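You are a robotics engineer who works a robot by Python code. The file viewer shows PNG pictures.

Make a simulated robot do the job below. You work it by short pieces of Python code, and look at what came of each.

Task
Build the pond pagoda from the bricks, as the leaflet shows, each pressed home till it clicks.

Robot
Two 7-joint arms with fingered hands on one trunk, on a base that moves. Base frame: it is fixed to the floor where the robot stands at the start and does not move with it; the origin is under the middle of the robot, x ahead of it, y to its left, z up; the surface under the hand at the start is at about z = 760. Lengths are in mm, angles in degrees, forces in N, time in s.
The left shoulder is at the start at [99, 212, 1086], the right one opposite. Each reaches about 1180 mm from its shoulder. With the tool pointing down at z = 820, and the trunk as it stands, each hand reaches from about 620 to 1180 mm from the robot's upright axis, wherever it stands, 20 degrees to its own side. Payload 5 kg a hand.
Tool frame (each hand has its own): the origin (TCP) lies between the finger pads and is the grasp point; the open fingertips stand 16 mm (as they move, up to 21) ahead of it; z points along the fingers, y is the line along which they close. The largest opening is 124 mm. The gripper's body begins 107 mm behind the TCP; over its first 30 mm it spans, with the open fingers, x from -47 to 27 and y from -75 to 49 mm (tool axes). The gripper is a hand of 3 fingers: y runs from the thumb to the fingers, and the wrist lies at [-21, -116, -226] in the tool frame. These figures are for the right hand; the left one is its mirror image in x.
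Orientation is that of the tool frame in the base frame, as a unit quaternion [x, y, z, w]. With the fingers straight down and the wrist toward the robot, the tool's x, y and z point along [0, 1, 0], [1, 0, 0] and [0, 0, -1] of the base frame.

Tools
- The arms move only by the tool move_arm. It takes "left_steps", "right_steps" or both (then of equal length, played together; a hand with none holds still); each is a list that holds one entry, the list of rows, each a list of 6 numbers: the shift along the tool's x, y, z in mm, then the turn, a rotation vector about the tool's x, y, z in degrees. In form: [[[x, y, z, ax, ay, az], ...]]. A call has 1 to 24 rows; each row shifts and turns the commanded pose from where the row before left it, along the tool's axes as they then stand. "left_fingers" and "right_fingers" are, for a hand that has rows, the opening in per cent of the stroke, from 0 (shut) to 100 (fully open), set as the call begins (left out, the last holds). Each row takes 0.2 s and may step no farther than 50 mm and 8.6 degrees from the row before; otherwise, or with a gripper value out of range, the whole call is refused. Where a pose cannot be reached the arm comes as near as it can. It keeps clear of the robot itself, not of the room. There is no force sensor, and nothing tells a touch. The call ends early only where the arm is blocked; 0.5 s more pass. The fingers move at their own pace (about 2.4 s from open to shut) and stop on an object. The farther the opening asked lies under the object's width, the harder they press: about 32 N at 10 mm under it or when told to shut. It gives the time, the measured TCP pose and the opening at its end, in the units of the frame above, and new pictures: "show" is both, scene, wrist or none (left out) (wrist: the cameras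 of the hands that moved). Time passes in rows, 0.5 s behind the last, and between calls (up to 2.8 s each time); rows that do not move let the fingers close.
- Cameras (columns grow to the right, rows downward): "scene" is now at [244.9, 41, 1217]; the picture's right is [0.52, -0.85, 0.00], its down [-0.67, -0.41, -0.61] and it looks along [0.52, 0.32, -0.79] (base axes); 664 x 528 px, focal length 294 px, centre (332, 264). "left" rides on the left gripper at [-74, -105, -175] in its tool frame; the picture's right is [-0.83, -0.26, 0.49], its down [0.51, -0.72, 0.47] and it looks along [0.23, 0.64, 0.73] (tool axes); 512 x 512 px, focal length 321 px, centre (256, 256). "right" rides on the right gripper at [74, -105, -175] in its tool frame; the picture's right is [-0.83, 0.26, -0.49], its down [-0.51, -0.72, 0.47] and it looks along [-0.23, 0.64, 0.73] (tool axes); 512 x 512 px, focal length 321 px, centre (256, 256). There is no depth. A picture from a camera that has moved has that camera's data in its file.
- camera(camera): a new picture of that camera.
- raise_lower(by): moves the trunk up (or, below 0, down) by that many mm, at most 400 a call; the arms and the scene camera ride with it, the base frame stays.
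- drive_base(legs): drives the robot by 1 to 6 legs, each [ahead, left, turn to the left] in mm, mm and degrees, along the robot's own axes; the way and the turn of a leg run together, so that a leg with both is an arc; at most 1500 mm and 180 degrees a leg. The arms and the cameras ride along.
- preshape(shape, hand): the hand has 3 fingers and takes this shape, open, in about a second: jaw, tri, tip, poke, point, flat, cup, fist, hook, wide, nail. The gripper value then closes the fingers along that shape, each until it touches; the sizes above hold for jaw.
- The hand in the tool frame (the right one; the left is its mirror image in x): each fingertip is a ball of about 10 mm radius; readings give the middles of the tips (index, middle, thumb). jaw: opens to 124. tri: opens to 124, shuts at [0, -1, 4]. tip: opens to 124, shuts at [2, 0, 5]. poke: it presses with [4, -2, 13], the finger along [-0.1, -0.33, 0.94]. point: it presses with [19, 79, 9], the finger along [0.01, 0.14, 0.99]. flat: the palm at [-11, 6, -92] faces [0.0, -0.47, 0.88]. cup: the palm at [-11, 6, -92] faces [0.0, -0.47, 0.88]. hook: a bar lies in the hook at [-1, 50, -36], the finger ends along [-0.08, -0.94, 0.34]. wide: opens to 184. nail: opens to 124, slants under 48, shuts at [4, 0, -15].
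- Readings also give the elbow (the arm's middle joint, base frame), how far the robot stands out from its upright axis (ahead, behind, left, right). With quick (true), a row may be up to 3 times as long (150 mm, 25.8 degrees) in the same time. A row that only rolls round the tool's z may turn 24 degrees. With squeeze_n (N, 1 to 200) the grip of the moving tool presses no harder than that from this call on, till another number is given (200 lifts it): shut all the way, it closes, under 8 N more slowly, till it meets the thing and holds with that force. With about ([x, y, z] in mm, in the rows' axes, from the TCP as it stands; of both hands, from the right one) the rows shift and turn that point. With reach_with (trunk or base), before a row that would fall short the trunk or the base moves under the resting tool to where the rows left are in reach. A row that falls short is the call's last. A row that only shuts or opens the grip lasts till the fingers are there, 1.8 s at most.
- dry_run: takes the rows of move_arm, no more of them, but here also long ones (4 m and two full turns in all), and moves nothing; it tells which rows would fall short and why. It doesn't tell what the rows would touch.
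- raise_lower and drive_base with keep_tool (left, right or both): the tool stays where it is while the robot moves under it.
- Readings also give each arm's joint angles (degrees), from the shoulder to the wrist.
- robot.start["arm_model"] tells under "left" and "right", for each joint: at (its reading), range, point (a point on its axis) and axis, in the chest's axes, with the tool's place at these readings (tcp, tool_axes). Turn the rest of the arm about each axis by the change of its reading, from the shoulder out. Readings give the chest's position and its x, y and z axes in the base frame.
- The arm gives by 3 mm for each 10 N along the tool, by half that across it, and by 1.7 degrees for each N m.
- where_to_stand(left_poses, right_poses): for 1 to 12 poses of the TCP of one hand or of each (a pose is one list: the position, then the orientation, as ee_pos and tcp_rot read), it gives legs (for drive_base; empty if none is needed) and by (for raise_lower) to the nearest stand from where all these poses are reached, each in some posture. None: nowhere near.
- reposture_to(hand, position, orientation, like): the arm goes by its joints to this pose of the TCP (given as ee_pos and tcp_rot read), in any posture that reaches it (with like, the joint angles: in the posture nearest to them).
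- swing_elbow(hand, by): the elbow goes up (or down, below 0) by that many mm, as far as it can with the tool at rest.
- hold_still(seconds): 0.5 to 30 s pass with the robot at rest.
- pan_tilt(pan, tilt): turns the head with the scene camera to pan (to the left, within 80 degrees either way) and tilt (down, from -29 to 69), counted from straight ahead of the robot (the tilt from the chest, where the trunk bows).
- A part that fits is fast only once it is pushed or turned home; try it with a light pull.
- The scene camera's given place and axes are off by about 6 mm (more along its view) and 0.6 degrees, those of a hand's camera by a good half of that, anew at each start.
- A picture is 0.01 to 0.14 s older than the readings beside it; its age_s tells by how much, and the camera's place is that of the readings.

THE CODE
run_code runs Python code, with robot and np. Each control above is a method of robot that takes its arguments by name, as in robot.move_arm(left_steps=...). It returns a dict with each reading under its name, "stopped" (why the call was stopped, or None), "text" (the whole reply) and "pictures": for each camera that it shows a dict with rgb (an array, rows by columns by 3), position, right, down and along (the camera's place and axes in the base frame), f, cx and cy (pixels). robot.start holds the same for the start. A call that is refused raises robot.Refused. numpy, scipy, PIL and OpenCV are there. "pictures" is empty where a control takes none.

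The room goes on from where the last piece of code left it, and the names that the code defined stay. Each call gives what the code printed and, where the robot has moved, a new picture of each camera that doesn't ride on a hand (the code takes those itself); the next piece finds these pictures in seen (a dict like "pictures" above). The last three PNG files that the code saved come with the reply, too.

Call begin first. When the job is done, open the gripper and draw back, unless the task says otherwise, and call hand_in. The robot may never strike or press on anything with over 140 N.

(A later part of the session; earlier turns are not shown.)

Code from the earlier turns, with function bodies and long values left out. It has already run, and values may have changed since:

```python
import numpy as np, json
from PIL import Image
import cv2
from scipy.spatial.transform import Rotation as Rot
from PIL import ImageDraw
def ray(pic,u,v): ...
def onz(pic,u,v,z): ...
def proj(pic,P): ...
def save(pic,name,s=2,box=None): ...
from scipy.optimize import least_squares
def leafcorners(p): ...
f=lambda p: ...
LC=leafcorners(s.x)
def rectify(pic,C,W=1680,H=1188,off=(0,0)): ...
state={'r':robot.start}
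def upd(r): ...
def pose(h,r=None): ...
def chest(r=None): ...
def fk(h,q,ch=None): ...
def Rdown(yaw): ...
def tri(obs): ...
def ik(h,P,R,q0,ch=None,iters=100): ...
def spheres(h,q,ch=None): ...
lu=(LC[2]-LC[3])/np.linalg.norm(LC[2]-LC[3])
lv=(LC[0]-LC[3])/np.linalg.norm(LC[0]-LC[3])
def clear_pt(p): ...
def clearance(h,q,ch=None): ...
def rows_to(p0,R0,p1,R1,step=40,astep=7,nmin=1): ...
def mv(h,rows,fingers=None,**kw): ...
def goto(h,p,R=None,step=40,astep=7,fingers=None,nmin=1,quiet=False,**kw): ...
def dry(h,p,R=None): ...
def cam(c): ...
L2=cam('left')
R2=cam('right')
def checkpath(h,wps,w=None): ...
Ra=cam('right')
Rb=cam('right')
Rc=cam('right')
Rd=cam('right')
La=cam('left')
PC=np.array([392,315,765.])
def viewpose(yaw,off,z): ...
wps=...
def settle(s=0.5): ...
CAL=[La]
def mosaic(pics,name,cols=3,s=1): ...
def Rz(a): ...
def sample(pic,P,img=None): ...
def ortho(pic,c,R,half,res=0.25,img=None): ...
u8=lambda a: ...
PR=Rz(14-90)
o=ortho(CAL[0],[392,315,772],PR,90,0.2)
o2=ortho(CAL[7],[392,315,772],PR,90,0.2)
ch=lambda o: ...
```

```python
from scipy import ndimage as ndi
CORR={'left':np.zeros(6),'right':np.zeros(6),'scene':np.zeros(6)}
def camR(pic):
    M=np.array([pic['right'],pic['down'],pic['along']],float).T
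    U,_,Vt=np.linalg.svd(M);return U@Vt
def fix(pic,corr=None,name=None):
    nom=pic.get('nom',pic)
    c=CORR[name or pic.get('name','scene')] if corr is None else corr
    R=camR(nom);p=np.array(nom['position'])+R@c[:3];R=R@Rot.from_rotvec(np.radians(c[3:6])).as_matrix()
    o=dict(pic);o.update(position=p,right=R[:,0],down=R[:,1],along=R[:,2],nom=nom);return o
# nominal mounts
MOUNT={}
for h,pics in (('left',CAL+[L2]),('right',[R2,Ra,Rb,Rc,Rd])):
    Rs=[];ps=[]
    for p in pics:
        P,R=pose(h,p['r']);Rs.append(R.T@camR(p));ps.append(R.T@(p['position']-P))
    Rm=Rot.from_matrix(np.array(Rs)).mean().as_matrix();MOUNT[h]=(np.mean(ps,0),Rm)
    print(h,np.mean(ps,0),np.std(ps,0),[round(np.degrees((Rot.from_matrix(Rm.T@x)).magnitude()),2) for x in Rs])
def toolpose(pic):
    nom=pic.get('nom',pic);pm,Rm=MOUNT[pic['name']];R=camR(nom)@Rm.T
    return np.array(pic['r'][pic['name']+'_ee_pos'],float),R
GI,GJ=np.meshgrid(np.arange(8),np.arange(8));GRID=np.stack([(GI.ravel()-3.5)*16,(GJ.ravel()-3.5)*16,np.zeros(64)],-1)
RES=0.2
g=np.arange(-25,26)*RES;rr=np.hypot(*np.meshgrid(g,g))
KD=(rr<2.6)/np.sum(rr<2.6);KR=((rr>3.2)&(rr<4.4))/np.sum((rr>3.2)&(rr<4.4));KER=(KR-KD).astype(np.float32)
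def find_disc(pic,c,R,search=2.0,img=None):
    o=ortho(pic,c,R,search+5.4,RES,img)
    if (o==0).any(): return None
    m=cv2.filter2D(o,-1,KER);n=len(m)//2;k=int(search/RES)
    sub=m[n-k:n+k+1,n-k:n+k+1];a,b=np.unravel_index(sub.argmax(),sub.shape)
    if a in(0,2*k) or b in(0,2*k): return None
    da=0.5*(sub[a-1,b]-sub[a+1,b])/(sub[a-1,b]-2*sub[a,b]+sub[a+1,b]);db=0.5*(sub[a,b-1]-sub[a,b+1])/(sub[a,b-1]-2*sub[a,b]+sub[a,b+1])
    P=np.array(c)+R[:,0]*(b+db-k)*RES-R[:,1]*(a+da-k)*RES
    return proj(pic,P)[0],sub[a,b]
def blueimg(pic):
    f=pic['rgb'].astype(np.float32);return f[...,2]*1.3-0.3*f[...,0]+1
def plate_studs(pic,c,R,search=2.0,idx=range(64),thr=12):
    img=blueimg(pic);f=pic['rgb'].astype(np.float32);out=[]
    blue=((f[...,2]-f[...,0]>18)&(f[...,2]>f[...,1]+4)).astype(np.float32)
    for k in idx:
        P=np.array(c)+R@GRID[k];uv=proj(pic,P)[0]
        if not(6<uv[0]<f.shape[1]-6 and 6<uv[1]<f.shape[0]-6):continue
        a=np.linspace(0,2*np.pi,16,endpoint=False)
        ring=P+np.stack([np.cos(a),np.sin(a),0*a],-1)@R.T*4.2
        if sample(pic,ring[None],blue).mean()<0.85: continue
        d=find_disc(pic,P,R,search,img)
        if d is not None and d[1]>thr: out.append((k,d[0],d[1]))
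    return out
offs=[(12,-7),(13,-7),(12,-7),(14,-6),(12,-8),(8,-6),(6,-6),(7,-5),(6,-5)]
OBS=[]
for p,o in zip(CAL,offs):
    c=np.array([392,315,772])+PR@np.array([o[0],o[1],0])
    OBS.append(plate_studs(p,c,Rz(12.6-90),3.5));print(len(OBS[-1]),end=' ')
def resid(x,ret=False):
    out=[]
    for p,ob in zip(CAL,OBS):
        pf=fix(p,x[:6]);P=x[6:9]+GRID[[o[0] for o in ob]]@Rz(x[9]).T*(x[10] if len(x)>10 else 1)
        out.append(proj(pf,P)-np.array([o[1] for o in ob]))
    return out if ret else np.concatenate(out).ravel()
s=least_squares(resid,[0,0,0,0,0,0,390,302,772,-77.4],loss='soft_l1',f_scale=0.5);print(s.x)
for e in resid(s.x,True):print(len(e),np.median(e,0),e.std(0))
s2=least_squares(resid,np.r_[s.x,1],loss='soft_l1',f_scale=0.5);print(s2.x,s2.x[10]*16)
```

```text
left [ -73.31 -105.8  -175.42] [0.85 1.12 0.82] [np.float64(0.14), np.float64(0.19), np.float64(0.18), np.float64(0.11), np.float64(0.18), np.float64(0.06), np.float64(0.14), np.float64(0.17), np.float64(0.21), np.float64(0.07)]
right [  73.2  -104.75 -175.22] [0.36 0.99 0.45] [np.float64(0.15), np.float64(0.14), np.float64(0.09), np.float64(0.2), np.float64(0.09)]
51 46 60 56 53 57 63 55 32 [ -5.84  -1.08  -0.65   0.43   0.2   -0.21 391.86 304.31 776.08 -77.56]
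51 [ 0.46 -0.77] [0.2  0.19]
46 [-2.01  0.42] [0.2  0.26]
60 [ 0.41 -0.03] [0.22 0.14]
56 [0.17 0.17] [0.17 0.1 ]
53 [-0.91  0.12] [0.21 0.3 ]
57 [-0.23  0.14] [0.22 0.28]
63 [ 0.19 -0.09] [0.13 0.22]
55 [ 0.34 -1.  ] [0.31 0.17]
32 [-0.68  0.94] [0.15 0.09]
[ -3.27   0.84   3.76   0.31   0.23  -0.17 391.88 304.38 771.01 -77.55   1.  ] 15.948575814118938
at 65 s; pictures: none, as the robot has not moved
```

```python
def pnp(pic,ob,c,R,scale=1.):
    P=c+GRID[[o[0] for o in ob]]@R.T*scale;uv=np.array([o[1] for o in ob])
    s=least_squares(lambda x:(proj(fix(pic,x),P)-uv).ravel(),np.zeros(6),loss='soft_l1',f_scale=0.3)
    return s.x,np.sqrt(np.mean(s.fun**2))
c0=np.array([391.9,304.3,773.]);R0_=Rz(-77.55)
for p,ob in zip(CAL,OBS):
    x,e=pnp(p,ob,c0,R0_);pf=fix(p,x)
    P,R=pose('left',p['r']);pm,Rm=MOUNT['left']
    Pf,Rf,_,_=fk('left',p['r']['left_joint angles'],chest(p['r']))
    Pc=np.array(p['position'])-camR(p)@Rm.T@pm
    Pv=np.array(pf['position'])-camR(pf)@Rm.T@pm
    print(x,round(e,2),'| cam-ee',Pc-P,'fk-ee',Pf-P,'vis-ee(tool)',R.T@(Pv-P),'vis-cam',R.T@(Pv-Pc))
for k in range(3):
    r=settle();p=cam('left');print(r['left_ee_pos'],r['left_tcp_rot'],p['position'],p['along'],r['left_joint angles'])
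```

```text
[-0.87  0.14 -0.23  0.64 -0.44  0.02] 0.16 | cam-ee [-1.81  1.4  -0.09] fk-ee [-0.56 -0.25  1.31] vis-ee(tool) [ 2.81  1.   -2.07] vis-cam [ 1.01  2.41 -2.14]
[-3.38  0.06  1.36  0.38 -0.28  0.03] 0.11 | cam-ee [-0.2   0.24  0.36] fk-ee [-1.64  0.22  0.33] vis-ee(tool) [ 3.67  3.03 -1.99] vis-cam [ 3.38  3.17 -1.63]
[-2.54 -1.52  1.06  0.09 -0.12  0.11] 0.1 | cam-ee [-0.28 -0.06  0.72] fk-ee [-1.07  0.02  1.49] vis-ee(tool) [ 1.86  2.6  -2.3 ] vis-cam [ 1.85  2.88 -1.58]
[-1.85 -1.08  0.76  0.21 -0.27  0.09] 0.09 | cam-ee [-0.1   1.8  -0.82] fk-ee [-0.48  1.53  0.4 ] vis-ee(tool) [ 3.2   3.65 -0.82] vis-cam [ 1.67  2.7  -1.65]
[ 2.44  0.33 -1.53  0.65 -1.17  0.4 ] 0.22 | cam-ee [-1.59 -0.79 -2.05] fk-ee [-1.12 -0.98 -1.43] vis-ee(tool) [-0.65  0.07 -0.88] vis-cam [ 0.5   1.4  -2.94]
[-4.06  0.55  0.6   0.46  0.01 -0.25] 0.19 | cam-ee [-0.64 -0.02 -0.27] fk-ee [-1.61  0.02 -0.9 ] vis-ee(tool) [ 2.34  1.99 -1.46] vis-cam [ 2.81  2.43 -1.73]
[-3.13 -0.6   1.49  0.31  0.04 -0.05] 0.18 | cam-ee [0.21 0.89 1.39] fk-ee [0.57 0.46 0.67] vis-ee(tool) [ 2.37  2.33 -2.42] vis-cam [ 1.97  3.14 -1.02]
[-3.72 -2.23  0.56  0.08  0.04  0.02] 0.13 | cam-ee [-0.65  0.18 -0.2 ] fk-ee [-0.57  0.96 -0.82] vis-ee(tool) [ 1.25  2.85 -2.3 ] vis-cam [ 1.85  3.17 -2.5 ]
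[-4.45 -1.23 -0.01 -0.05  0.06  0.03] 0.07 | cam-ee [-0.72 -2.82  0.17] fk-ee [-0.39 -1.05 -0.11] vis-ee(tool) [ 1.61  4.39 -2.78] vis-cam [ 3.01  1.83 -2.61]
[373.9, 384.3, 809.6] [0.992, 0.125, 0.001, 0.001] [276.1 466.7 984.8] [ 0.38 -0.57 -0.73] [27.5, 61.5, -53.7, 120.9, 68.9, -46.3, -32.2]
[373.9, 384.3, 809.6] [0.992, 0.125, 0.001, 0.001] [276.1 466.7 984.8] [ 0.38 -0.57 -0.73] [27.5, 61.5, -53.7, 120.9, 68.9, -46.3, -32.2]
[373.9, 384.3, 809.6] [0.992, 0.125, 0.001, 0.001] [276.1 466.7 984.7] [ 0.38 -0.57 -0.73] [27.5, 61.5, -53.7, 120.9, 68.9, -46.3, -32.2]
at 67 s; pictures: scene
```

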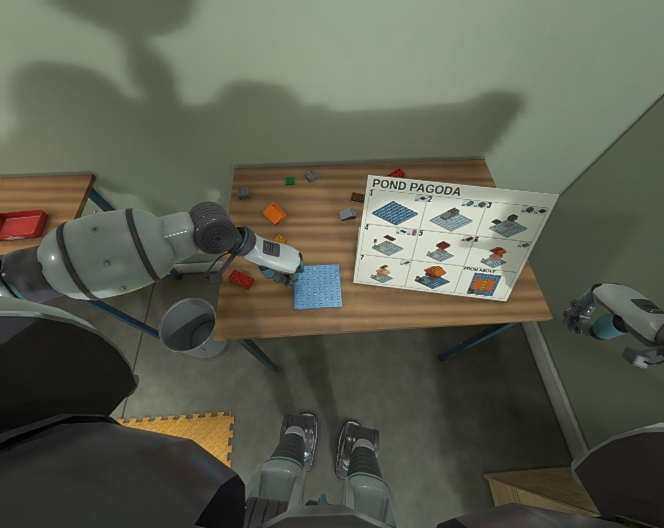

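```python
CMD={}
def campose(h,pic=None):
    pic=pic or cam(h);nom=pic.get('nom',pic);pm,Rm=MOUNT[h];R=camR(nom)@Rm.T
    return np.array(nom['position'])-R@pm,R
def meas(h,pic=None):
    P1,R1=campose(h,pic);P2,R2_=pose(h)
    return 0.6*P1+0.4*P2,Rot.from_matrix(np.array([R1,R2_])).mean().as_matrix()
def resync(h): CMD[h]=meas(h)
resync('left');resync('right')
def mv(h,rows,fingers=None,**kw):
    r=None
    for k in range(0,len(rows),24):
        a={h+'_steps':[rows[k:k+24]]}
        if fingers is not None: a[h+'_fingers']=float(fingers)
        r=upd(robot.move_arm(**a,**kw))
        p,R=CMD[h]
        for row in rows[k:k+24]:
            p=p+R@np.array(row[:3]);R=R@Rot.from_rotvec(np.radians(row[3:])).as_matrix()
        CMD[h]=(p,R)
        if r.get('stopped'):
            resync(h);break
    return r
def report(h):
    p,R=CMD[h];p1,R1=pose(h);r=state['r']
    print(h,'cmd',p.round(1),'meas-cmd',(p1-p).round(1),'aerr',np.degrees(Rot.from_matrix(R1@R.T).as_rotvec()).round(1),'w',r[h+'_width'],'q',np.round(r[h+'_joint angles']).astype(int),'clr',clearance(h,r[h+'_joint angles']).round())
def goto(h,p,R=None,step=40,astep=7,fingers=None,nmin=1,quiet=False,**kw):
    p0,R0=CMD[h];p=np.array(p,float)
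    if R is None:R=R0
    r=mv(h,rows_to(p0,R0,p,R,step,astep,nmin),fingers,**kw)
    if not quiet: report(h)
    return r
def tilt(R,ax,ay): return R@Rot.from_rotvec(np.radians([ax,ay,0])).as_matrix()
def lookpose(R,target,uv,dist,h='left'):
    pm,Rm=MOUNT[h];d=np.array([(uv[0]-256)/320.6,(uv[1]-256)/320.6,1]);d/=np.linalg.norm(d)
    return np.array(target)-R@(pm+Rm@d*dist),R
c0=np.array([391.9,304.3,773.])
wps=[(np.array([380,400,860.]),Rdown(-60)),lookpose(tilt(Rdown(-50),25,0),c0,(380,290),290),lookpose(tilt(Rdown(-50),-20,0),c0,(380,290),290),lookpose(tilt(Rdown(-30),0,25),c0,(380,290),290),lookpose(tilt(Rdown(-30),0,-20),c0,(380,290),290),lookpose(Rdown(-30),c0,(370,320),280),lookpose(Rdown(12),c0,(370,320),280)]
checkpath('left',wps,0)
```

```text
[380. 400. 860.] ok True q [ 24.  66. -48. 128.  57. -46.  -8.] clr [117. 387.  82.] elbow [  63.  846. 1166.]
[467.79 342.66 859.13] ok True q [ 44.  42. -55. 114.  51. -86.   7.] clr [ 41. 308.  98.] elbow [ 213.  717. 1074.]
[424.99 393.67 847.62] ok True q [ 13.  66. -43. 123.  51. -18.  -4.] clr [ 49. 323. 104.] elbow [  25.  848. 1159.]
[394.89 347.12 886.17] ok True q [  9.  37. -40. 138.  -6. -84.  14.] clr [ 87. 376. 119.] elbow [ 13. 687. 973.]
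[429.25 406.64 825.74] ok True q [  6.  50. -22. 118.  61. -52.   6.] clr [ 91. 325.  88.] elbow [   1.  781. 1055.]
[424.6  358.65 857.09] ok True q [ 10.  44. -29. 130.  28. -67.  18.] clr [ 91. 329.  93.] elbow [  19.  737. 1013.]
[379.83 366.57 857.09] ok True q [ -1.  28. -26. 137.  -7. -89.  47.] clr [ 96. 358. 117.] elbow [-63. 629. 941.]
at 67 s; pictures: none, as the robot has not moved
```

```python
CAL2=[]
for w in wps:
    goto('left',*w);settle();p=cam('left');p['cmd']=CMD['left'];CAL2.append(p)
    P1,R1=campose('left',p);print('    cam-cmd',P1-CMD['left'][0],np.degrees(Rot.from_matrix(R1@CMD['left'][1].T).as_rotvec()))
CORR['left']=np.array([-3.3,-0.7,0.9,0.3,-0.1,0.0])
OBS2=[plate_studs(fix(p),c0,R0_,3.5) for p in CAL2]
print([len(o) for o in OBS2])
mosaic(CAL2,'a.png',4,0.7)
```

```text
left cmd [380. 400. 860.] meas-cmd [0.8 0.1 0.7] aerr [-0.1  0.2  0.1] w 0.0 q [ 24  66 -48 128  58 -46  -8] clr [137. 406. 127.]
    cam-cmd [ 0.68 -1.15  1.77] [-0.01  0.21  0.23]
left cmd [467.8 342.7 859.1] meas-cmd [0.9 0.6 0.3] aerr [0.  0.2 0.2] w 0.0 q [ 44  42 -56 114  51 -86   7] clr [ 42. 307. 100.]
    cam-cmd [1.51 0.44 0.84] [-0.02  0.1   0.16]
left cmd [425.  393.7 847.6] meas-cmd [1.  0.4 1.9] aerr [-0.  -0.2 -0. ] w 0.0 q [ 14  67 -44 123  51 -18  -3] clr [136. 371. 113.]
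    cam-cmd [ 1.26 -0.95  2.71] [ 0.06  0.01 -0.11]
left cmd [394.9 347.1 886.2] meas-cmd [ 1.5 -1.3  2. ] aerr [-0.1 -0.  -0.1] w 0.0 q [ 10  37 -40 139  -5 -84  15] clr [ 88. 402. 148.]
    cam-cmd [0.64 0.43 0.98] [-0.06  0.17 -0.16]
left cmd [429.3 406.6 825.7] meas-cmd [ 1.9 -1.   1.5] aerr [-0.  -0.1 -0.3] w 0.0 q [  7  51 -22 118  61 -51   6] clr [151. 322.  89.]
    cam-cmd [2.12 0.55 1.29] [-0.01 -0.15 -0.23]
left cmd [424.6 358.7 857.1] meas-cmd [ 1.7 -0.8  0.9] aerr [ 0.2 -0.3  0. ] w 0.0 q [ 10  44 -29 130  28 -67  18] clr [ 89. 353. 125.]
    cam-cmd [ 2.08 -1.3   0.6 ] [ 0.13 -0.13  0.04]
left cmd [379.8 366.6 857.1] meas-cmd [ 1.5 -0.5  1.4] aerr [-0.   0.2  0. ] w 0.0 q [ -1  28 -26 137  -7 -89  48] clr [144. 382. 121.]
    cam-cmd [ 0.19 -0.2   0.97] [ 0.1   0.25 -0.02]
[58, 64, 64, 56, 64, 64, 63]
at 81 s; pictures: scene, a.png
```

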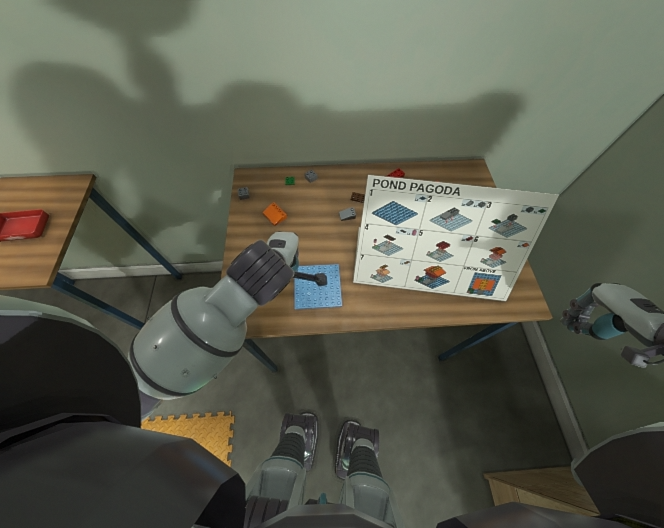

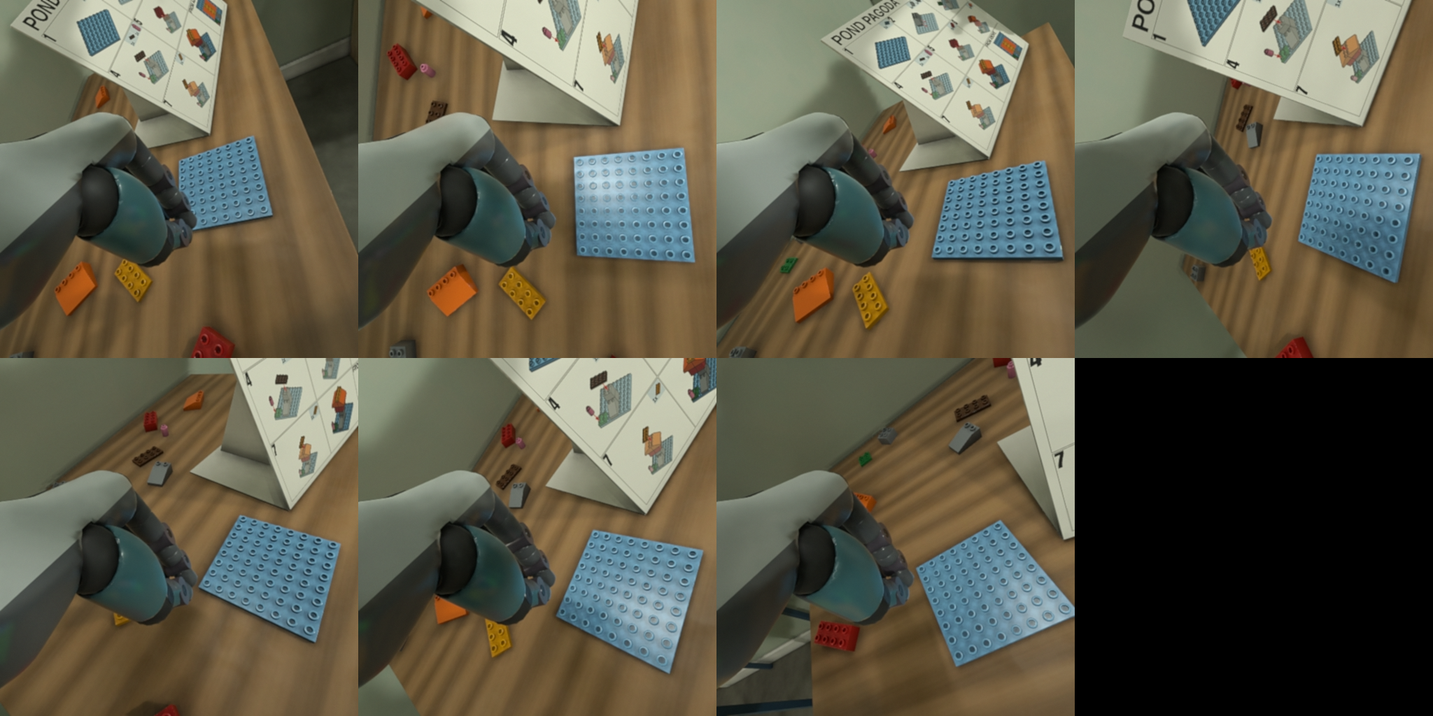

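```python
off=np.mean([meas_ for meas_ in [0.5*(campose('left',p)[0]+pose('left',p['r'])[0])-p['cmd'][0] for p in CAL2]],0);print(off)
CMD['left']=(CMD['left'][0]+off,CMD['left'][1])
for p in CAL2: p['cmd']=(p['cmd'][0]+off,p['cmd'][1])
MOUNT['left']=(np.array([-73.7,-105.3,-175.4]),MOUNT['left'][1]);MOUNT['right']=(np.array([73.7,-105.3,-175.4]),MOUNT['right'][1])
def mkpic(pic,P,R,corr=None):
    h=pic['name'];pm,Rm=MOUNT[h];Rc_=R@Rm;c=CORR[h] if corr is None else corr
    p=P+R@pm+Rc_@c[:3];Rc_=Rc_@Rot.from_rotvec(np.radians(c[3:6])).as_matrix()
    o=dict(pic);o.update(position=p,right=Rc_[:,0],down=Rc_[:,1],along=Rc_[:,2],nom=pic.get('nom',pic),tool=(P,R));return o
def avgpose(p):
    h=p['name'];P1,R1=campose(h,p);P2,R2_=pose(h,p['r'])
    Ps=[P1,P2];Rs=[R1,R2_]
    if 'cmd' in p: Ps+= [p['cmd'][0]]*2;Rs+=[p['cmd'][1]]*2
    return np.mean(Ps,0),Rot.from_matrix(np.array(Rs)).mean().as_matrix()
ALL=CAL+CAL2;AO=OBS+OBS2;AP=[avgpose(p) for p in ALL]
def resid(x,free_scale=False,ret=False):
    out=[];pri=[]
    for k,(p,ob,(P,R)) in enumerate(zip(ALL,AO,AP)):
        d=x[12+6*k:18+6*k]
        pf=mkpic(p,P+d[:3],Rot.from_rotvec(np.radians(d[3:])).as_matrix()@R,x[:6]);pf['f']=320.6*(1+x[11])
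        X=x[6:9]+GRID[[o[0] for o in ob]]@Rz(x[9]).T*(1+x[10])
        out.append(((proj(pf,X)-np.array([o[1] for o in ob]))/0.25).ravel())
        sg=0.5 if k<9 else 0.35
        pri.append(d/np.r_[[sg]*3,[0.1]*3])
    pri.append([x[10]/(0.02 if free_scale else 1e-5),x[11]/(0.02 if free_scale else 1e-5)])
    return np.concatenate(out+pri)
x0=np.r_[CORR['left'],c0,-77.55,0,0,np.zeros(6*len(ALL))]
for fs in (True,False):
    s=least_squares(resid,x0,args=(fs,),loss='soft_l1',f_scale=2,x_scale='jac');sd=np.sqrt(np.diag(np.linalg.inv(s.jac.T@s.jac)))
    print(s.x[:10],16*(1+s.x[10]),320.6*(1+s.x[11]),'\n sd',sd[:10],16*sd[10],320*sd[11],s.cost)
print(s.x[12:].reshape(-1,6))
for k,p in enumerate(CAL2):
    d=s.x[12+6*(k+9):18+6*(k+9)];P,R=AP[k+9]
    print('vision-cmd',P+d[:3]-p['cmd'][0],np.degrees((Rot.from_rotvec(np.radians(d[3:]))*Rot.from_matrix(R@p['cmd'][1].T)).as_rotvec()))
```

```text
[ 1.28 -0.26  1.34]
[ -3.01  -0.76   1.64   0.07   0.    -0.05 392.27 303.76 771.5  -77.48] 16.011131555153653 321.5297503794072 
 sd [0.5  0.48 0.93 0.09 0.09 0.11 0.25 0.25 0.52 0.15] 0.05042954012585964 0.3348315642777913 353.0540328152963
[ -2.73  -0.8    2.34   0.06  -0.06  -0.03 392.28 303.82 771.54 -77.47] 16.000000220671588 320.6000871126857 
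 sd [0.43 0.44 0.41 0.09 0.08 0.11 0.25 0.22 0.52 0.15] 0.00015999924244734817 0.0032002938678837704 357.0261102014555
[[-0.26 -0.52  0.09  0.04 -0.07 -0.06]
 [ 0.01  0.85  0.12  0.07 -0.09  0.01]
 [-0.12 -0.94  0.18  0.09  0.01 -0.01]
 [ 0.1  -0.21 -0.5   0.08  0.01 -0.  ]
 [-0.6  -0.67 -0.71  0.07 -0.1  -0.09]
 [-0.24  0.3   0.32 -0.19  0.01  0.  ]
 [-0.08 -0.11  0.35 -0.1   0.05 -0.01]
 [-0.44 -0.25  0.73  0.    0.06  0.05]
 [ 0.31 -0.46  0.64 -0.01  0.02 -0.01]
 [-0.31  0.56  0.05  0.04  0.13  0.15]
 [ 0.04  0.23 -1.15  0.16  0.2   0.11]
 [ 0.31 -0.12  0.41  0.04  0.17  0.01]
 [ 0.19 -0.08  0.12  0.1   0.03  0.  ]
 [ 0.29  0.34 -0.09 -0.01  0.13 -0.11]
 [-0.03  0.17 -0.03  0.03 -0.1   0.03]
 [ 0.13 -0.07 -0.39  0.12 -0.06 -0.07]]
vision-cmd [-0.59  0.61 -0.  ] [0.02 0.24 0.24]
vision-cmd [ 0.13  0.58 -1.29] [0.16 0.27 0.19]
vision-cmd [0.24 0.06 0.82] [ 0.07  0.15 -0.04]
vision-cmd [-0.03 -0.01  0.19] [ 0.06  0.11 -0.07]
vision-cmd [ 0.51  0.89 -0.16] [ 0.    0.05 -0.21]
vision-cmd [ 0.21 -0.07 -0.27] [ 0.08 -0.15  0.04]
vision-cmd [-0.16 -0.07 -0.34] [ 0.16  0.07 -0.09]
at 81 s; pictures: none, as the robot has not moved
```

```python
CORR['left']=np.array([-2.8,-0.8,2.2,0.06,-0.04,-0.04])
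VIEWS=[]
for k,p in enumerate(ALL):
    d=s.x[12+6*k:18+6*k];P,R=AP[k]
    VIEWS.append(mkpic(p,P+d[:3],Rot.from_rotvec(np.radians(d[3:])).as_matrix()@R,s.x[:6]))
G=dict(gap=0.15,H=19.2,Hp=6.4,sh=4.0,sr=4.7,dr=2.9,lip=4.0,rr=7.8)
KINDS={'b22':(2,2,'H'),'b24':(2,4,'H'),'p24':(2,4,'Hp'),'p22':(2,2,'Hp'),'s23':(2,3,'H'),'s34':(4,3,'H'),'r11':(1,1,'H'),'base':(8,8,'Hp')}
def geom(kind,G_=None):
    g=G_ or G;nx,ny,hk=KINDS[kind];H=g[hk];a=nx*8-g['gap'];b=ny*8-g['gap']
    if kind=='r11':
        t=np.linspace(0,2*np.pi,24,endpoint=False);c=np.stack([np.cos(t),np.sin(t)],-1)*g['rr']
        V=np.vstack([np.c_[c,0*t],np.c_[c,0*t+H]]);n=24
        F=[list(range(n))[::-1],list(range(n,2*n))]+[[k,(k+1)%n,(k+1)%n+n,k+n] for k in range(n)]
        return V,F,np.array([[0,0,H]])
    prof=[(-b,0),(b,0),(b,H),(b-16+g['gap'],H),(-b,g['lip'])] if kind[0]=='s' else [(-b,0),(b,0),(b,H),(-b,H)]
    n=len(prof);V=np.array([(a,y,z) for y,z in prof]+[(-a,y,z) for y,z in prof],float)
    F=[list(range(n)),list(range(n,2*n))[::-1]]+[[k,k+n,(k+1)%n+n,(k+1)%n] for k in range(n)]
    ys=[ny-1] if kind[0]=='s' else range(ny)
    S=np.array([((i-(nx-1)/2)*16,(j-(ny-1)/2)*16,H) for j in ys for i in range(nx)],float)
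    return V,F,S
def planes(V,F):
    N=[];D=[]
    for f in F:
        n=np.cross(V[f[1]]-V[f[0]],V[f[2]]-V[f[1]]);n/=np.linalg.norm(n);N.append(n);D.append(n@V[f[0]])
    return np.array(N),np.array(D)
def hidden_by(kind,t,R,cpos,P,eps=0.3):
    V,F,S=geom(kind);N,D=planes(V,F);o=(P-t)@R;e=(cpos-t)@R;d=e-o;d/=np.linalg.norm(d,axis=1)[:,None]
    num=(D-eps)-o@N.T;den=d@N.T
    with np.errstate(all='ignore'): tt=num/den
    lo=np.where(den<0,tt,-1e9).max(1);hi=np.where(den>0,tt,1e9).min(1)
    hid=(np.maximum(lo,0)<hi)
    for s_ in S:
        for z in np.linspace(0.5,G['sh'],4):
            with np.errstate(all='ignore'): k=(s_[2]+z-o[:,2])/d[:,2]
            q=o[:,:2]+k[:,None]*d[:,:2]-s_[:2]
            hid|=(k>0.4)&(np.hypot(q[:,0],q[:,1])<G['sr']+0.6)
    return hid
def edge_spec(kind,t,R,cpos,ds=1.5,discs=True):
    V,F,S=geom(kind);N,D=planes(V,F);e=(cpos-t)@R;fv=(N@e-D)/np.linalg.norm(e);E={}
    for fi,f in enumerate(F):
        for k in range(len(f)): E.setdefault(tuple(sorted((f[k],f[(k+1)%len(f)]))),[]).append(fi)
    spec=[]
    for (a,b),fs in E.items():
        v=fv[fs]
        if v.max()<0.06: continue
        if N[fs[0]]@N[fs[1]]>0.95 and v.min()>0.06: continue
        L=np.linalg.norm(V[a]-V[b])
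        if L<3: spec.append((0,a,b,0.5));continue
        m=min(1.5,L/3)
        for u in np.linspace(m/L,1-m/L,max(1,int(L/ds))): spec.append((0,a,b,u))
    if discs and e[2]>S[0,2]+20:
        for k in range(len(S)):
            for u in np.linspace(0,2*np.pi,10,endpoint=False): spec.append((1,k,0,u))
    return np.array(spec,float)
def spec_pts(kind,spec,G_=None):
    g=G_ or G;V,F,S=geom(kind,g);P=np.zeros((len(spec),3));T=P.copy()
    m=spec[:,0]==0;a=spec[m,1].astype(int);b=spec[m,2].astype(int);u=spec[m,3:4]
    P[m]=V[a]*(1-u)+V[b]*u;T[m]=(V[b]-V[a])/np.linalg.norm(V[b]-V[a],axis=1)[:,None]
    m=~m;k=spec[m,1].astype(int);u=spec[m,3]
    P[m]=S[k]+np.c_[np.cos(u)*g['dr'],np.sin(u)*g['dr'],0*u+g['sh']];T[m]=np.c_[-np.sin(u),np.cos(u),0*u]
    return P,T
def measure_edges(pic,kind,t,R,search=2.5,others=(),mask=None,thr=3,discs=True):
    cpos=np.array(pic['position']);spec=edge_spec(kind,t,R,cpos,discs=discs);P,T=spec_pts(kind,spec);P=t+P@R.T;T=T@R.T
    keep=~hidden_by(kind,t,R,cpos,P)
    for (k2,t2,R2_) in others: keep&=~hidden_by(k2,t2,R2_,cpos,P,eps=-0.8)
    keep&=((P-cpos)@pic['along'])>20
    uv=proj(pic,P);Hh,Ww=pic['rgb'].shape[:2]
    keep&=(uv[:,0]>5)&(uv[:,0]<Ww-5)&(uv[:,1]>5)&(uv[:,1]<Hh-5)
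    mask=pic.get('mask') if mask is None else mask
    if mask is not None:
        ii=np.clip(uv.astype(int),0,[Ww-1,Hh-1]);keep&=~mask[ii[:,1],ii[:,0]]
    spec,P,T,uv=spec[keep],P[keep],T[keep],uv[keep]
    if len(spec)==0: return spec,uv,uv,np.zeros(0)
    tg=proj(pic,P+T*0.1)-uv;tg/=np.linalg.norm(tg,axis=1)[:,None];n=np.c_[-tg[:,1],tg[:,0]]
    ss=np.arange(-search-0.75,search+0.76,0.25);img=pic['rgb'].astype(np.float32);pr=0
    for a in (-1,0,1):
        q=(uv[:,None]+n[:,None]*ss[None,:,None]+tg[:,None]*a*np.where(spec[:,0]==0,1,0.4)[:,None,None]-0.5).astype(np.float32)
        pr=pr+cv2.remap(img,q[...,0],q[...,1],cv2.INTER_CUBIC)/3
    gr=pr[:,4:]-pr[:,:-4];sg=ss[2:-2];Y=gr@np.array([.299,.587,.114])
    mag=np.sqrt(Y**2+0.5*((gr-Y[...,None])**2).mean(-1))
    isd=spec[:,0]==1
    if isd.any():
        cen=proj(pic,t+(geom(kind)[2][spec[isd,1].astype(int)]+[0,0,G['sh']])@R.T)
        mag[isd]=np.maximum(Y[isd]*np.sign(((uv[isd]-cen)*n[isd]).sum(1))[:,None],0)
    pk=(mag[:,1:-1]>=mag[:,:-2])&(mag[:,1:-1]>mag[:,2:])
    sc=np.where(pk,mag[:,1:-1]*np.exp(-0.5*(sg[1:-1]/(search*0.9))**2),0);k=sc.argmax(1)+1;ar=np.arange(len(k))
    ok=(sc.max(1)>0)&(mag[ar,k]>thr)
    with np.errstate(all='ignore'): dd=0.5*(mag[ar,k-1]-mag[ar,k+1])/(mag[ar,k-1]-2*mag[ar,k]+mag[ar,k+1])
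    m=uv+n*(sg[k]+np.nan_to_num(dd)*0.25)[:,None];w=np.clip(mag[ar,k]/10,0.3,1)
    return spec[ok],m[ok],n[ok],w[ok]
def fit_part(pics,kind,t,R,dof=(0,1,5),searches=(4,3,2,1.5),others=(),prior=None,verbose=True,discs=True):
    t=np.array(t,float);t0,R0=t.copy(),R.copy();dof=list(dof)
    def app(x):
        d=np.zeros(6);d[dof]=x;return t+d[:3],Rot.from_rotvec(np.radians(d[3:])).as_matrix()@R
    for sr in searches:
        M=[measure_edges(p,kind,t,R,sr,others,discs=discs) for p in pics];PP=[spec_pts(kind,m[0])[0] if len(m[0]) else None for m in M]
        def f(x):
            t_,R_=app(x);o=[((proj(p,t_+P@R_.T)-m[1])*m[2]).sum(1)*m[3] for p,m,P in zip(pics,M,PP) if P is not None]
            d=np.r_[t_-t0,np.degrees(Rot.from_matrix(R_@R0.T).as_rotvec())]
            o.append(d*1e-3)
            return np.concatenate(o)
        fs=max(0.3,sr/5)
        def ff(x):
            e=f(x);e=np.sign(e)*fs*np.sqrt(np.log1p((e/fs)**2))
            if prior is not None: e=np.r_[e,prior(*app(x))]
            return e
        so=least_squares(ff,np.zeros(len(dof)));e=f(so.x);t,R=app(so.x)
    if verbose: print(kind,'t',t.round(2),'ypr',Rot.from_matrix(R).as_euler('ZYX',degrees=True).round(2),'n',len(e)-6,'mad',np.median(np.abs(e)).round(2))
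    return t,R
def overlay(pic,parts,center=None,half=45,s=8,pts=(),gain=1.0,hide=True):
    c=proj(pic,parts[0][1] if center is None else center)[0];x0,y0=int(c[0]-half),int(c[1]-half)
    im=Image.fromarray(u8(pic['rgb']*gain)).crop((x0,y0,x0+2*half,y0+2*half)).resize((int(2*half*s),int(2*half*s)),Image.BICUBIC);d=ImageDraw.Draw(im)
    cpos=np.array(pic['position'])
    for n_,(kind,t,R) in enumerate(parts):
        P,T=spec_pts(kind,edge_spec(kind,t,R,cpos));P=t+P@R.T;keep=np.ones(len(P),bool)
        if hide:
            for k2,t2,R2_ in parts: keep&=~hidden_by(k2,t2,R2_,cpos,P)
        for u,v in (proj(pic,P[keep])-[x0,y0])*s: d.ellipse([u-1.2,v-1.2,u+1.2,v+1.2],fill=[(0,255,0),(255,0,255),(255,255,0),(0,255,255)][min(n_,1)])
    for P,rad in pts:
        u,v=(proj(pic,P)[0]-[x0,y0])*s;rp=rad*pic['f']/((P-cpos)@pic['along'])*s;d.ellipse([u-rp,v-rp,u+rp,v+rp],outline=(255,255,0))
    return np.array(im)
ZT=761.2
for k in (0,5):
    p=VIEWS[k];print(k)
Image.fromarray(u8(ortho(mkpic(L2,*avgpose(L2)),[640,300,775],Rz(-90),350,0.5))).save('a.png')
```

```text
0
5
at 81 s; pictures: a.png
```

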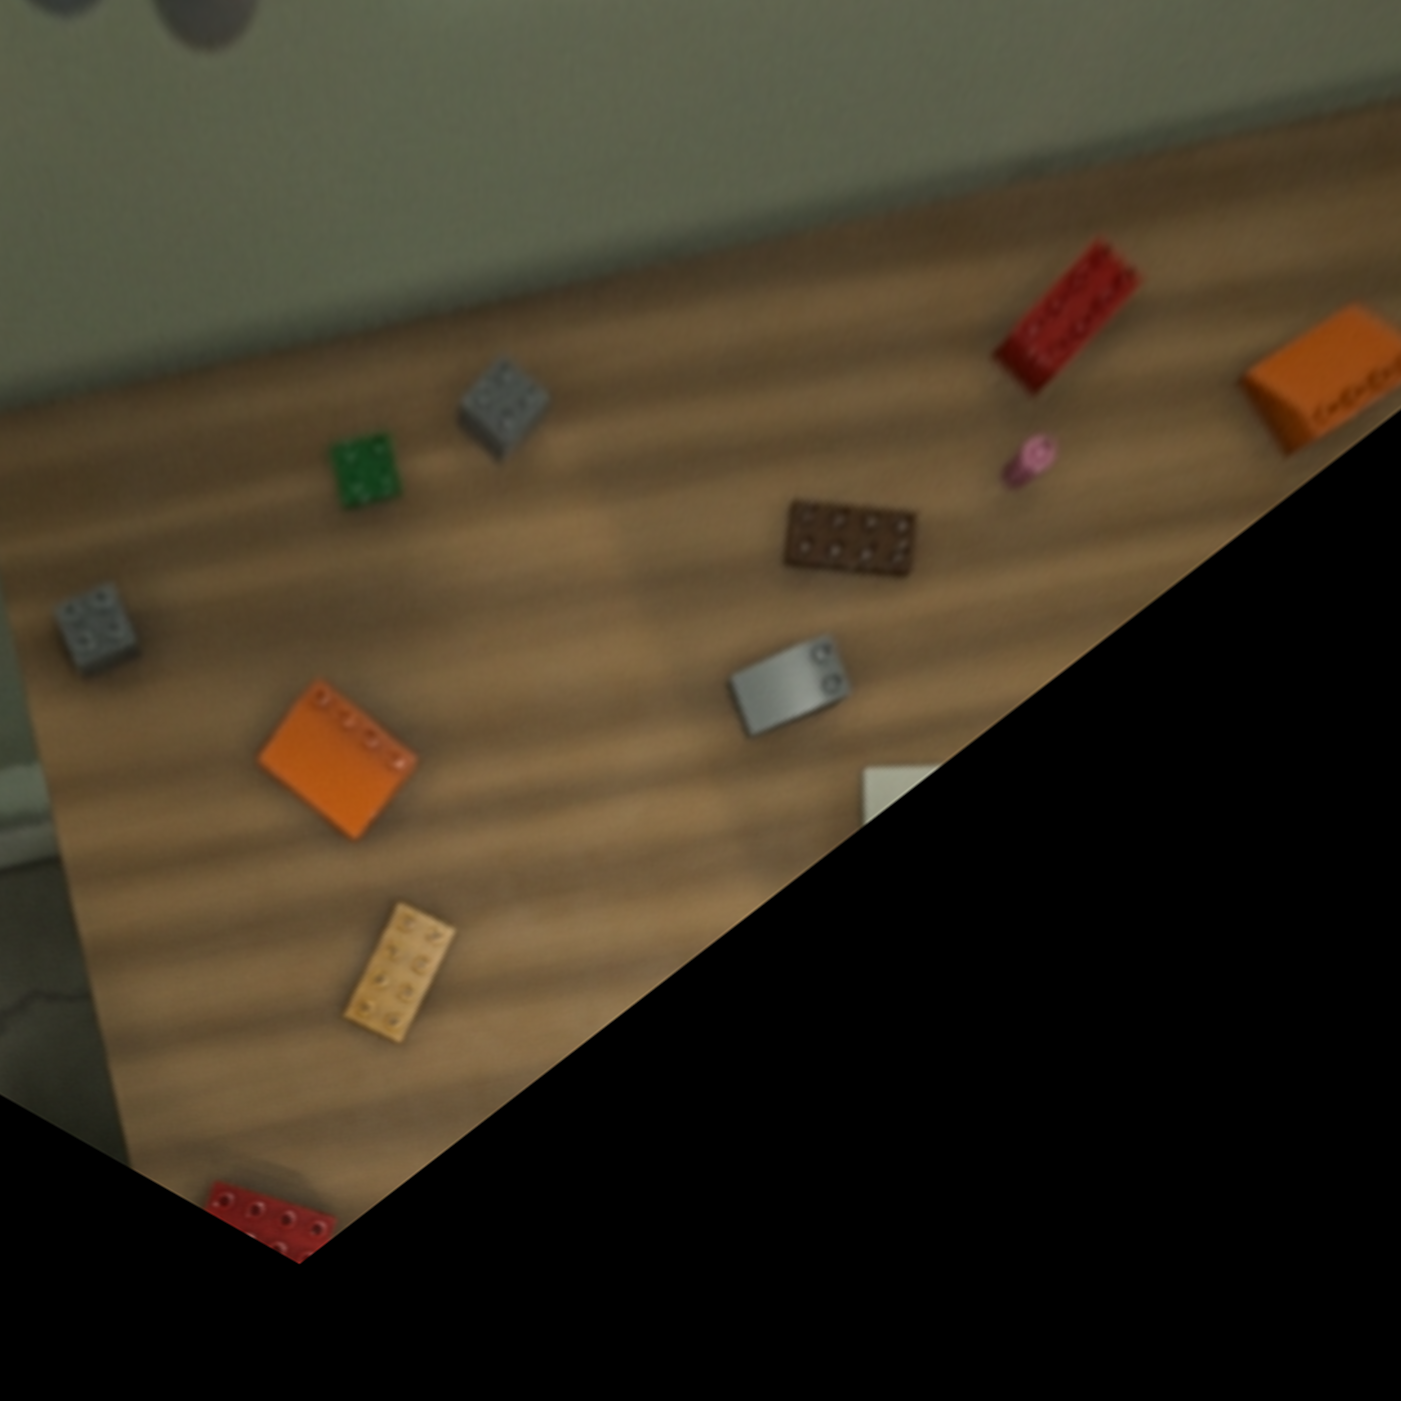

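```python
def polymask(pts,sc=0.5,dil=3):
    m=np.zeros((512,512),np.uint8);cv2.fillPoly(m,[np.round(np.array(pts)*sc).astype(np.int32)],1)
    return ndi.binary_dilation(m,iterations=dil) if dil else m>0
MSHUT=polymask([(0,405),(130,375),(280,318),(345,325),(390,380),(480,470),(565,620),(550,705),(420,765),(250,690),(200,715),(0,950)])
for p in VIEWS:
    m=np.zeros((512,512),np.uint8)
    g1,g2=np.meshgrid(np.linspace(0,421,60),np.linspace(0,301,50));P=LC[3]+g1.reshape(-1,1)*lu+g2.reshape(-1,1)*lv;P=P[(P-p['position'])@p['along']>30]
    uv=np.clip(proj(p,P),-3000,3000);cv2.fillConvexPoly(m,cv2.convexHull(uv.astype(np.int32)),1)
    p['mask']=MSHUT|ndi.binary_dilation(m,iterations=12)
V2=mkpic(L2,*avgpose(L2))
INIT=dict(grey1=('b22',676.5,602.5,-69),green=('p22',757,467.5,-79),grey2=('b22',787,397.5,-43),org1=('s34',610,481,-131),yel=('p24',504,449,-116),brown=('p24',724,221,-185),slope=('s23',648.5,254,-158),red2=('b24',832,116,-132),pink=('r11',760,134,0),org2=('s34',803,-16,-239),red1=('b24',371,528,-197))
PARTS={}
def vis(p,t,rad=25):
    if (t-p['position'])@p['along']<50: return False
    uv=proj(p,t+np.array([[rad,0,5],[-rad,0,5],[0,rad,5],[0,-rad,5],[0,0,20]]))
    if uv.min()<5 or uv.max()>507: return False
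    return 'mask' not in p or not p['mask'][uv[:,1].astype(int),uv[:,0].astype(int)].any()
ims=[]
for n,(k,x,y,yaw) in INIT.items():
    t=np.array([x,y,ZT]);ps=[p for p in VIEWS+[V2] if vis(p,t,15)]
    print(n,len(ps),end=' ')
    t,R=fit_part(ps,k,t,Rz(yaw),dof=(0,1,2,5),searches=(5,4,3,2,1.5));PARTS[n]=(k,t,R)
    p=min(ps,key=lambda p:(t-p['position'])@p['along']);ims.append(overlay(p,[PARTS[n]],half=48,s=4,gain=1.3))
mosaic(ims,'a.png',4)
```

```text
grey1 3 b22 t [676.02 601.85 761.28] ypr [-66.02   0.     0.  ] n 492 mad 0.26
green 7 p22 t [765.05 467.35 760.05] ypr [-76.61   0.     0.  ] n 1022 mad 0.35
grey2 7 b22 t [787.46 397.8  762.33] ypr [-44.07   0.     0.  ] n 1231 mad 0.27
org1 7 s34 t [611.36 481.28 761.4 ] ypr [-129.93    0.      0.  ] n 1906 mad 0.42
yel 7 p24 t [505.15 449.01 760.53] ypr [-115.84    0.      0.  ] n 1679 mad 0.3
brown 9 p24 t [727.63 219.26 761.27] ypr [174.35   0.     0.  ] n 2040 mad 0.43
slope 10 s23 t [648.86 253.7  761.97] ypr [-161.21    0.      0.  ] n 1867 mad 0.36
red2 5 b24 t [836.68 113.17 758.35] ypr [-131.99    0.      0.  ] n 1295 mad 0.47
pink 7 r11 t [761.63 132.92 761.64] ypr [17.51  0.    0.  ] n 421 mad 0.28
org2 4 s34 t [805.32 -17.17 762.81] ypr [123.78   0.     0.  ] n 1033 mad 0.4
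red1 3 b24 t [373.4  541.2  750.21] ypr [166.04   0.     0.  ] n 278 mad 0.36
at 81 s; pictures: a.png
```

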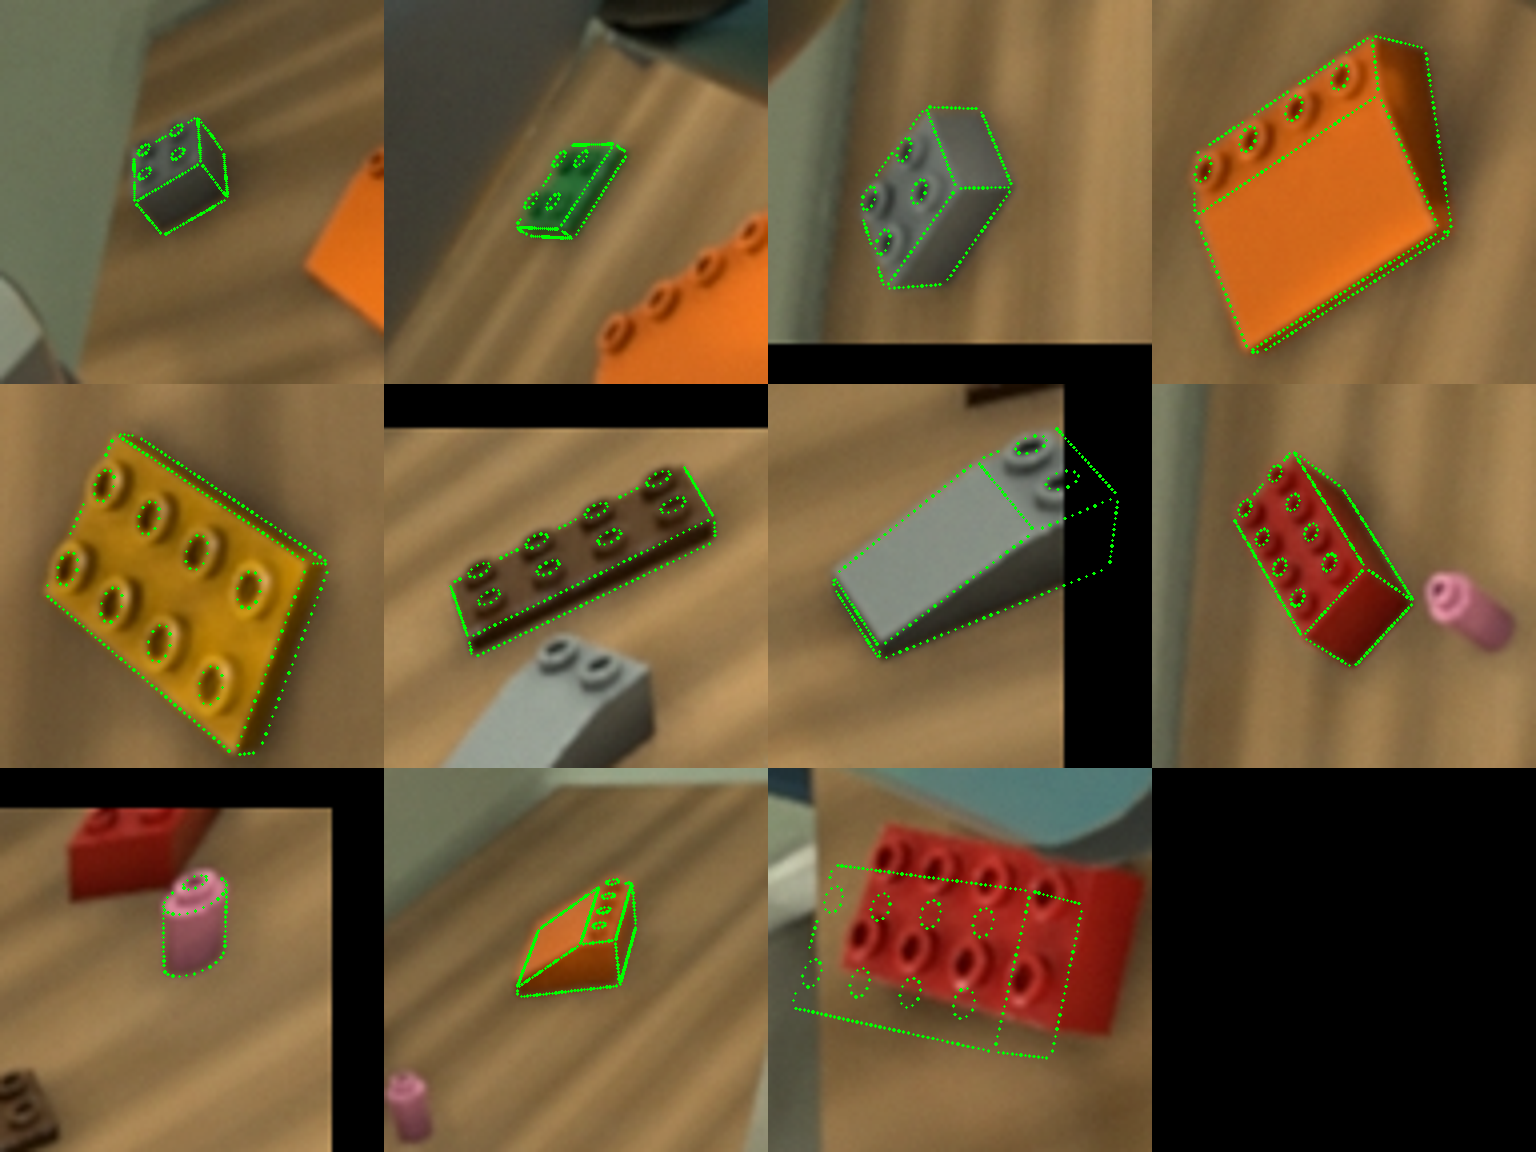

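```python
p=VIEWS[0];t=onz(p,202,420,784);t[2]=ZT;print(t)
ps=[p for p in VIEWS if vis(p,t,15)]
PARTS['red1']=('b24',)+fit_part(ps,'b24',t,Rz(163),searches=(5,4,3,2,1.5))
PARTS['base']=('base',np.array([392.28,303.82,ZT]),Rz(-77.47))
for it in range(3):
    data=[]
    for n in ('base','red1','yel','org1','slope'):
        k,t,R=PARTS[n]
        for p in VIEWS:
            if vis(p,t,15) and (t-p['position'])@p['along']<340:
                m=measure_edges(p,k,t,R,1.5)
                if len(m[0])>30: data.append((n,p,m))
    keys=['gap','H','Hp','sh','dr','lip'];names=['base','red1','yel','org1','slope']
    def f(x):
        g=dict(G);g.update(zip(keys,x[:6]));o=[]
        for n,p,m in data:
            k,t,R=PARTS[n];d=x[7+3*names.index(n):][:3]
            P=spec_pts(k,m[0],g)[0]@(Rz(d[2])@R).T+np.array([t[0]+d[0],t[1]+d[1],x[6]])
            o.append(((proj(p,P)-m[1])*m[2]).sum(1)*m[3]*np.where((m[0][:,0]==1)&(n=='base'),0.4,1))
        return np.concatenate(o)
    so=least_squares(f,np.r_[[G[k] for k in keys],ZT,np.zeros(15)],loss='cauchy',f_scale=0.4)
    G.update(zip(keys,so.x[:6]));ZT=so.x[6]
    for n in names:
        k,t,R=PARTS[n];d=so.x[7+3*names.index(n):][:3];PARTS[n]=(k,np.array([t[0]+d[0],t[1]+d[1],ZT]),Rz(d[2])@R)
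    print({k:round(G[k],2) for k in keys},ZT,len(data))
mosaic([overlay(VIEWS[1],[PARTS['red1']],half=48,s=8,gain=1.3),overlay(VIEWS[5],[PARTS['org1']],half=48,s=8,gain=1.3),overlay(VIEWS[11],[PARTS['base']],center=[360,340,765],half=48,s=8),overlay(VIEWS[1],[PARTS['slope']],half=48,s=8)],'a.png',2)
```

```text
[375.78 515.33 761.2 ]
b24 t [375.34 516.44 761.2 ] ypr [163.3   0.    0. ] n 685 mad 0.35
{'gap': np.float64(0.09), 'H': np.float64(18.1), 'Hp': np.float64(5.55), 'sh': np.float64(4.13), 'dr': np.float64(2.66), 'lip': np.float64(5.75)} 761.5584901180994 25
{'gap': np.float64(0.09), 'H': np.float64(18.06), 'Hp': np.float64(5.52), 'sh': np.float64(4.14), 'dr': np.float64(2.67), 'lip': np.float64(5.76)} 761.5807194410763 25
{'gap': np.float64(0.09), 'H': np.float64(18.05), 'Hp': np.float64(5.53), 'sh': np.float64(4.15), 'dr': np.float64(2.67), 'lip': np.float64(5.76)} 761.5749182375033 25
at 81 s; pictures: a.png
```

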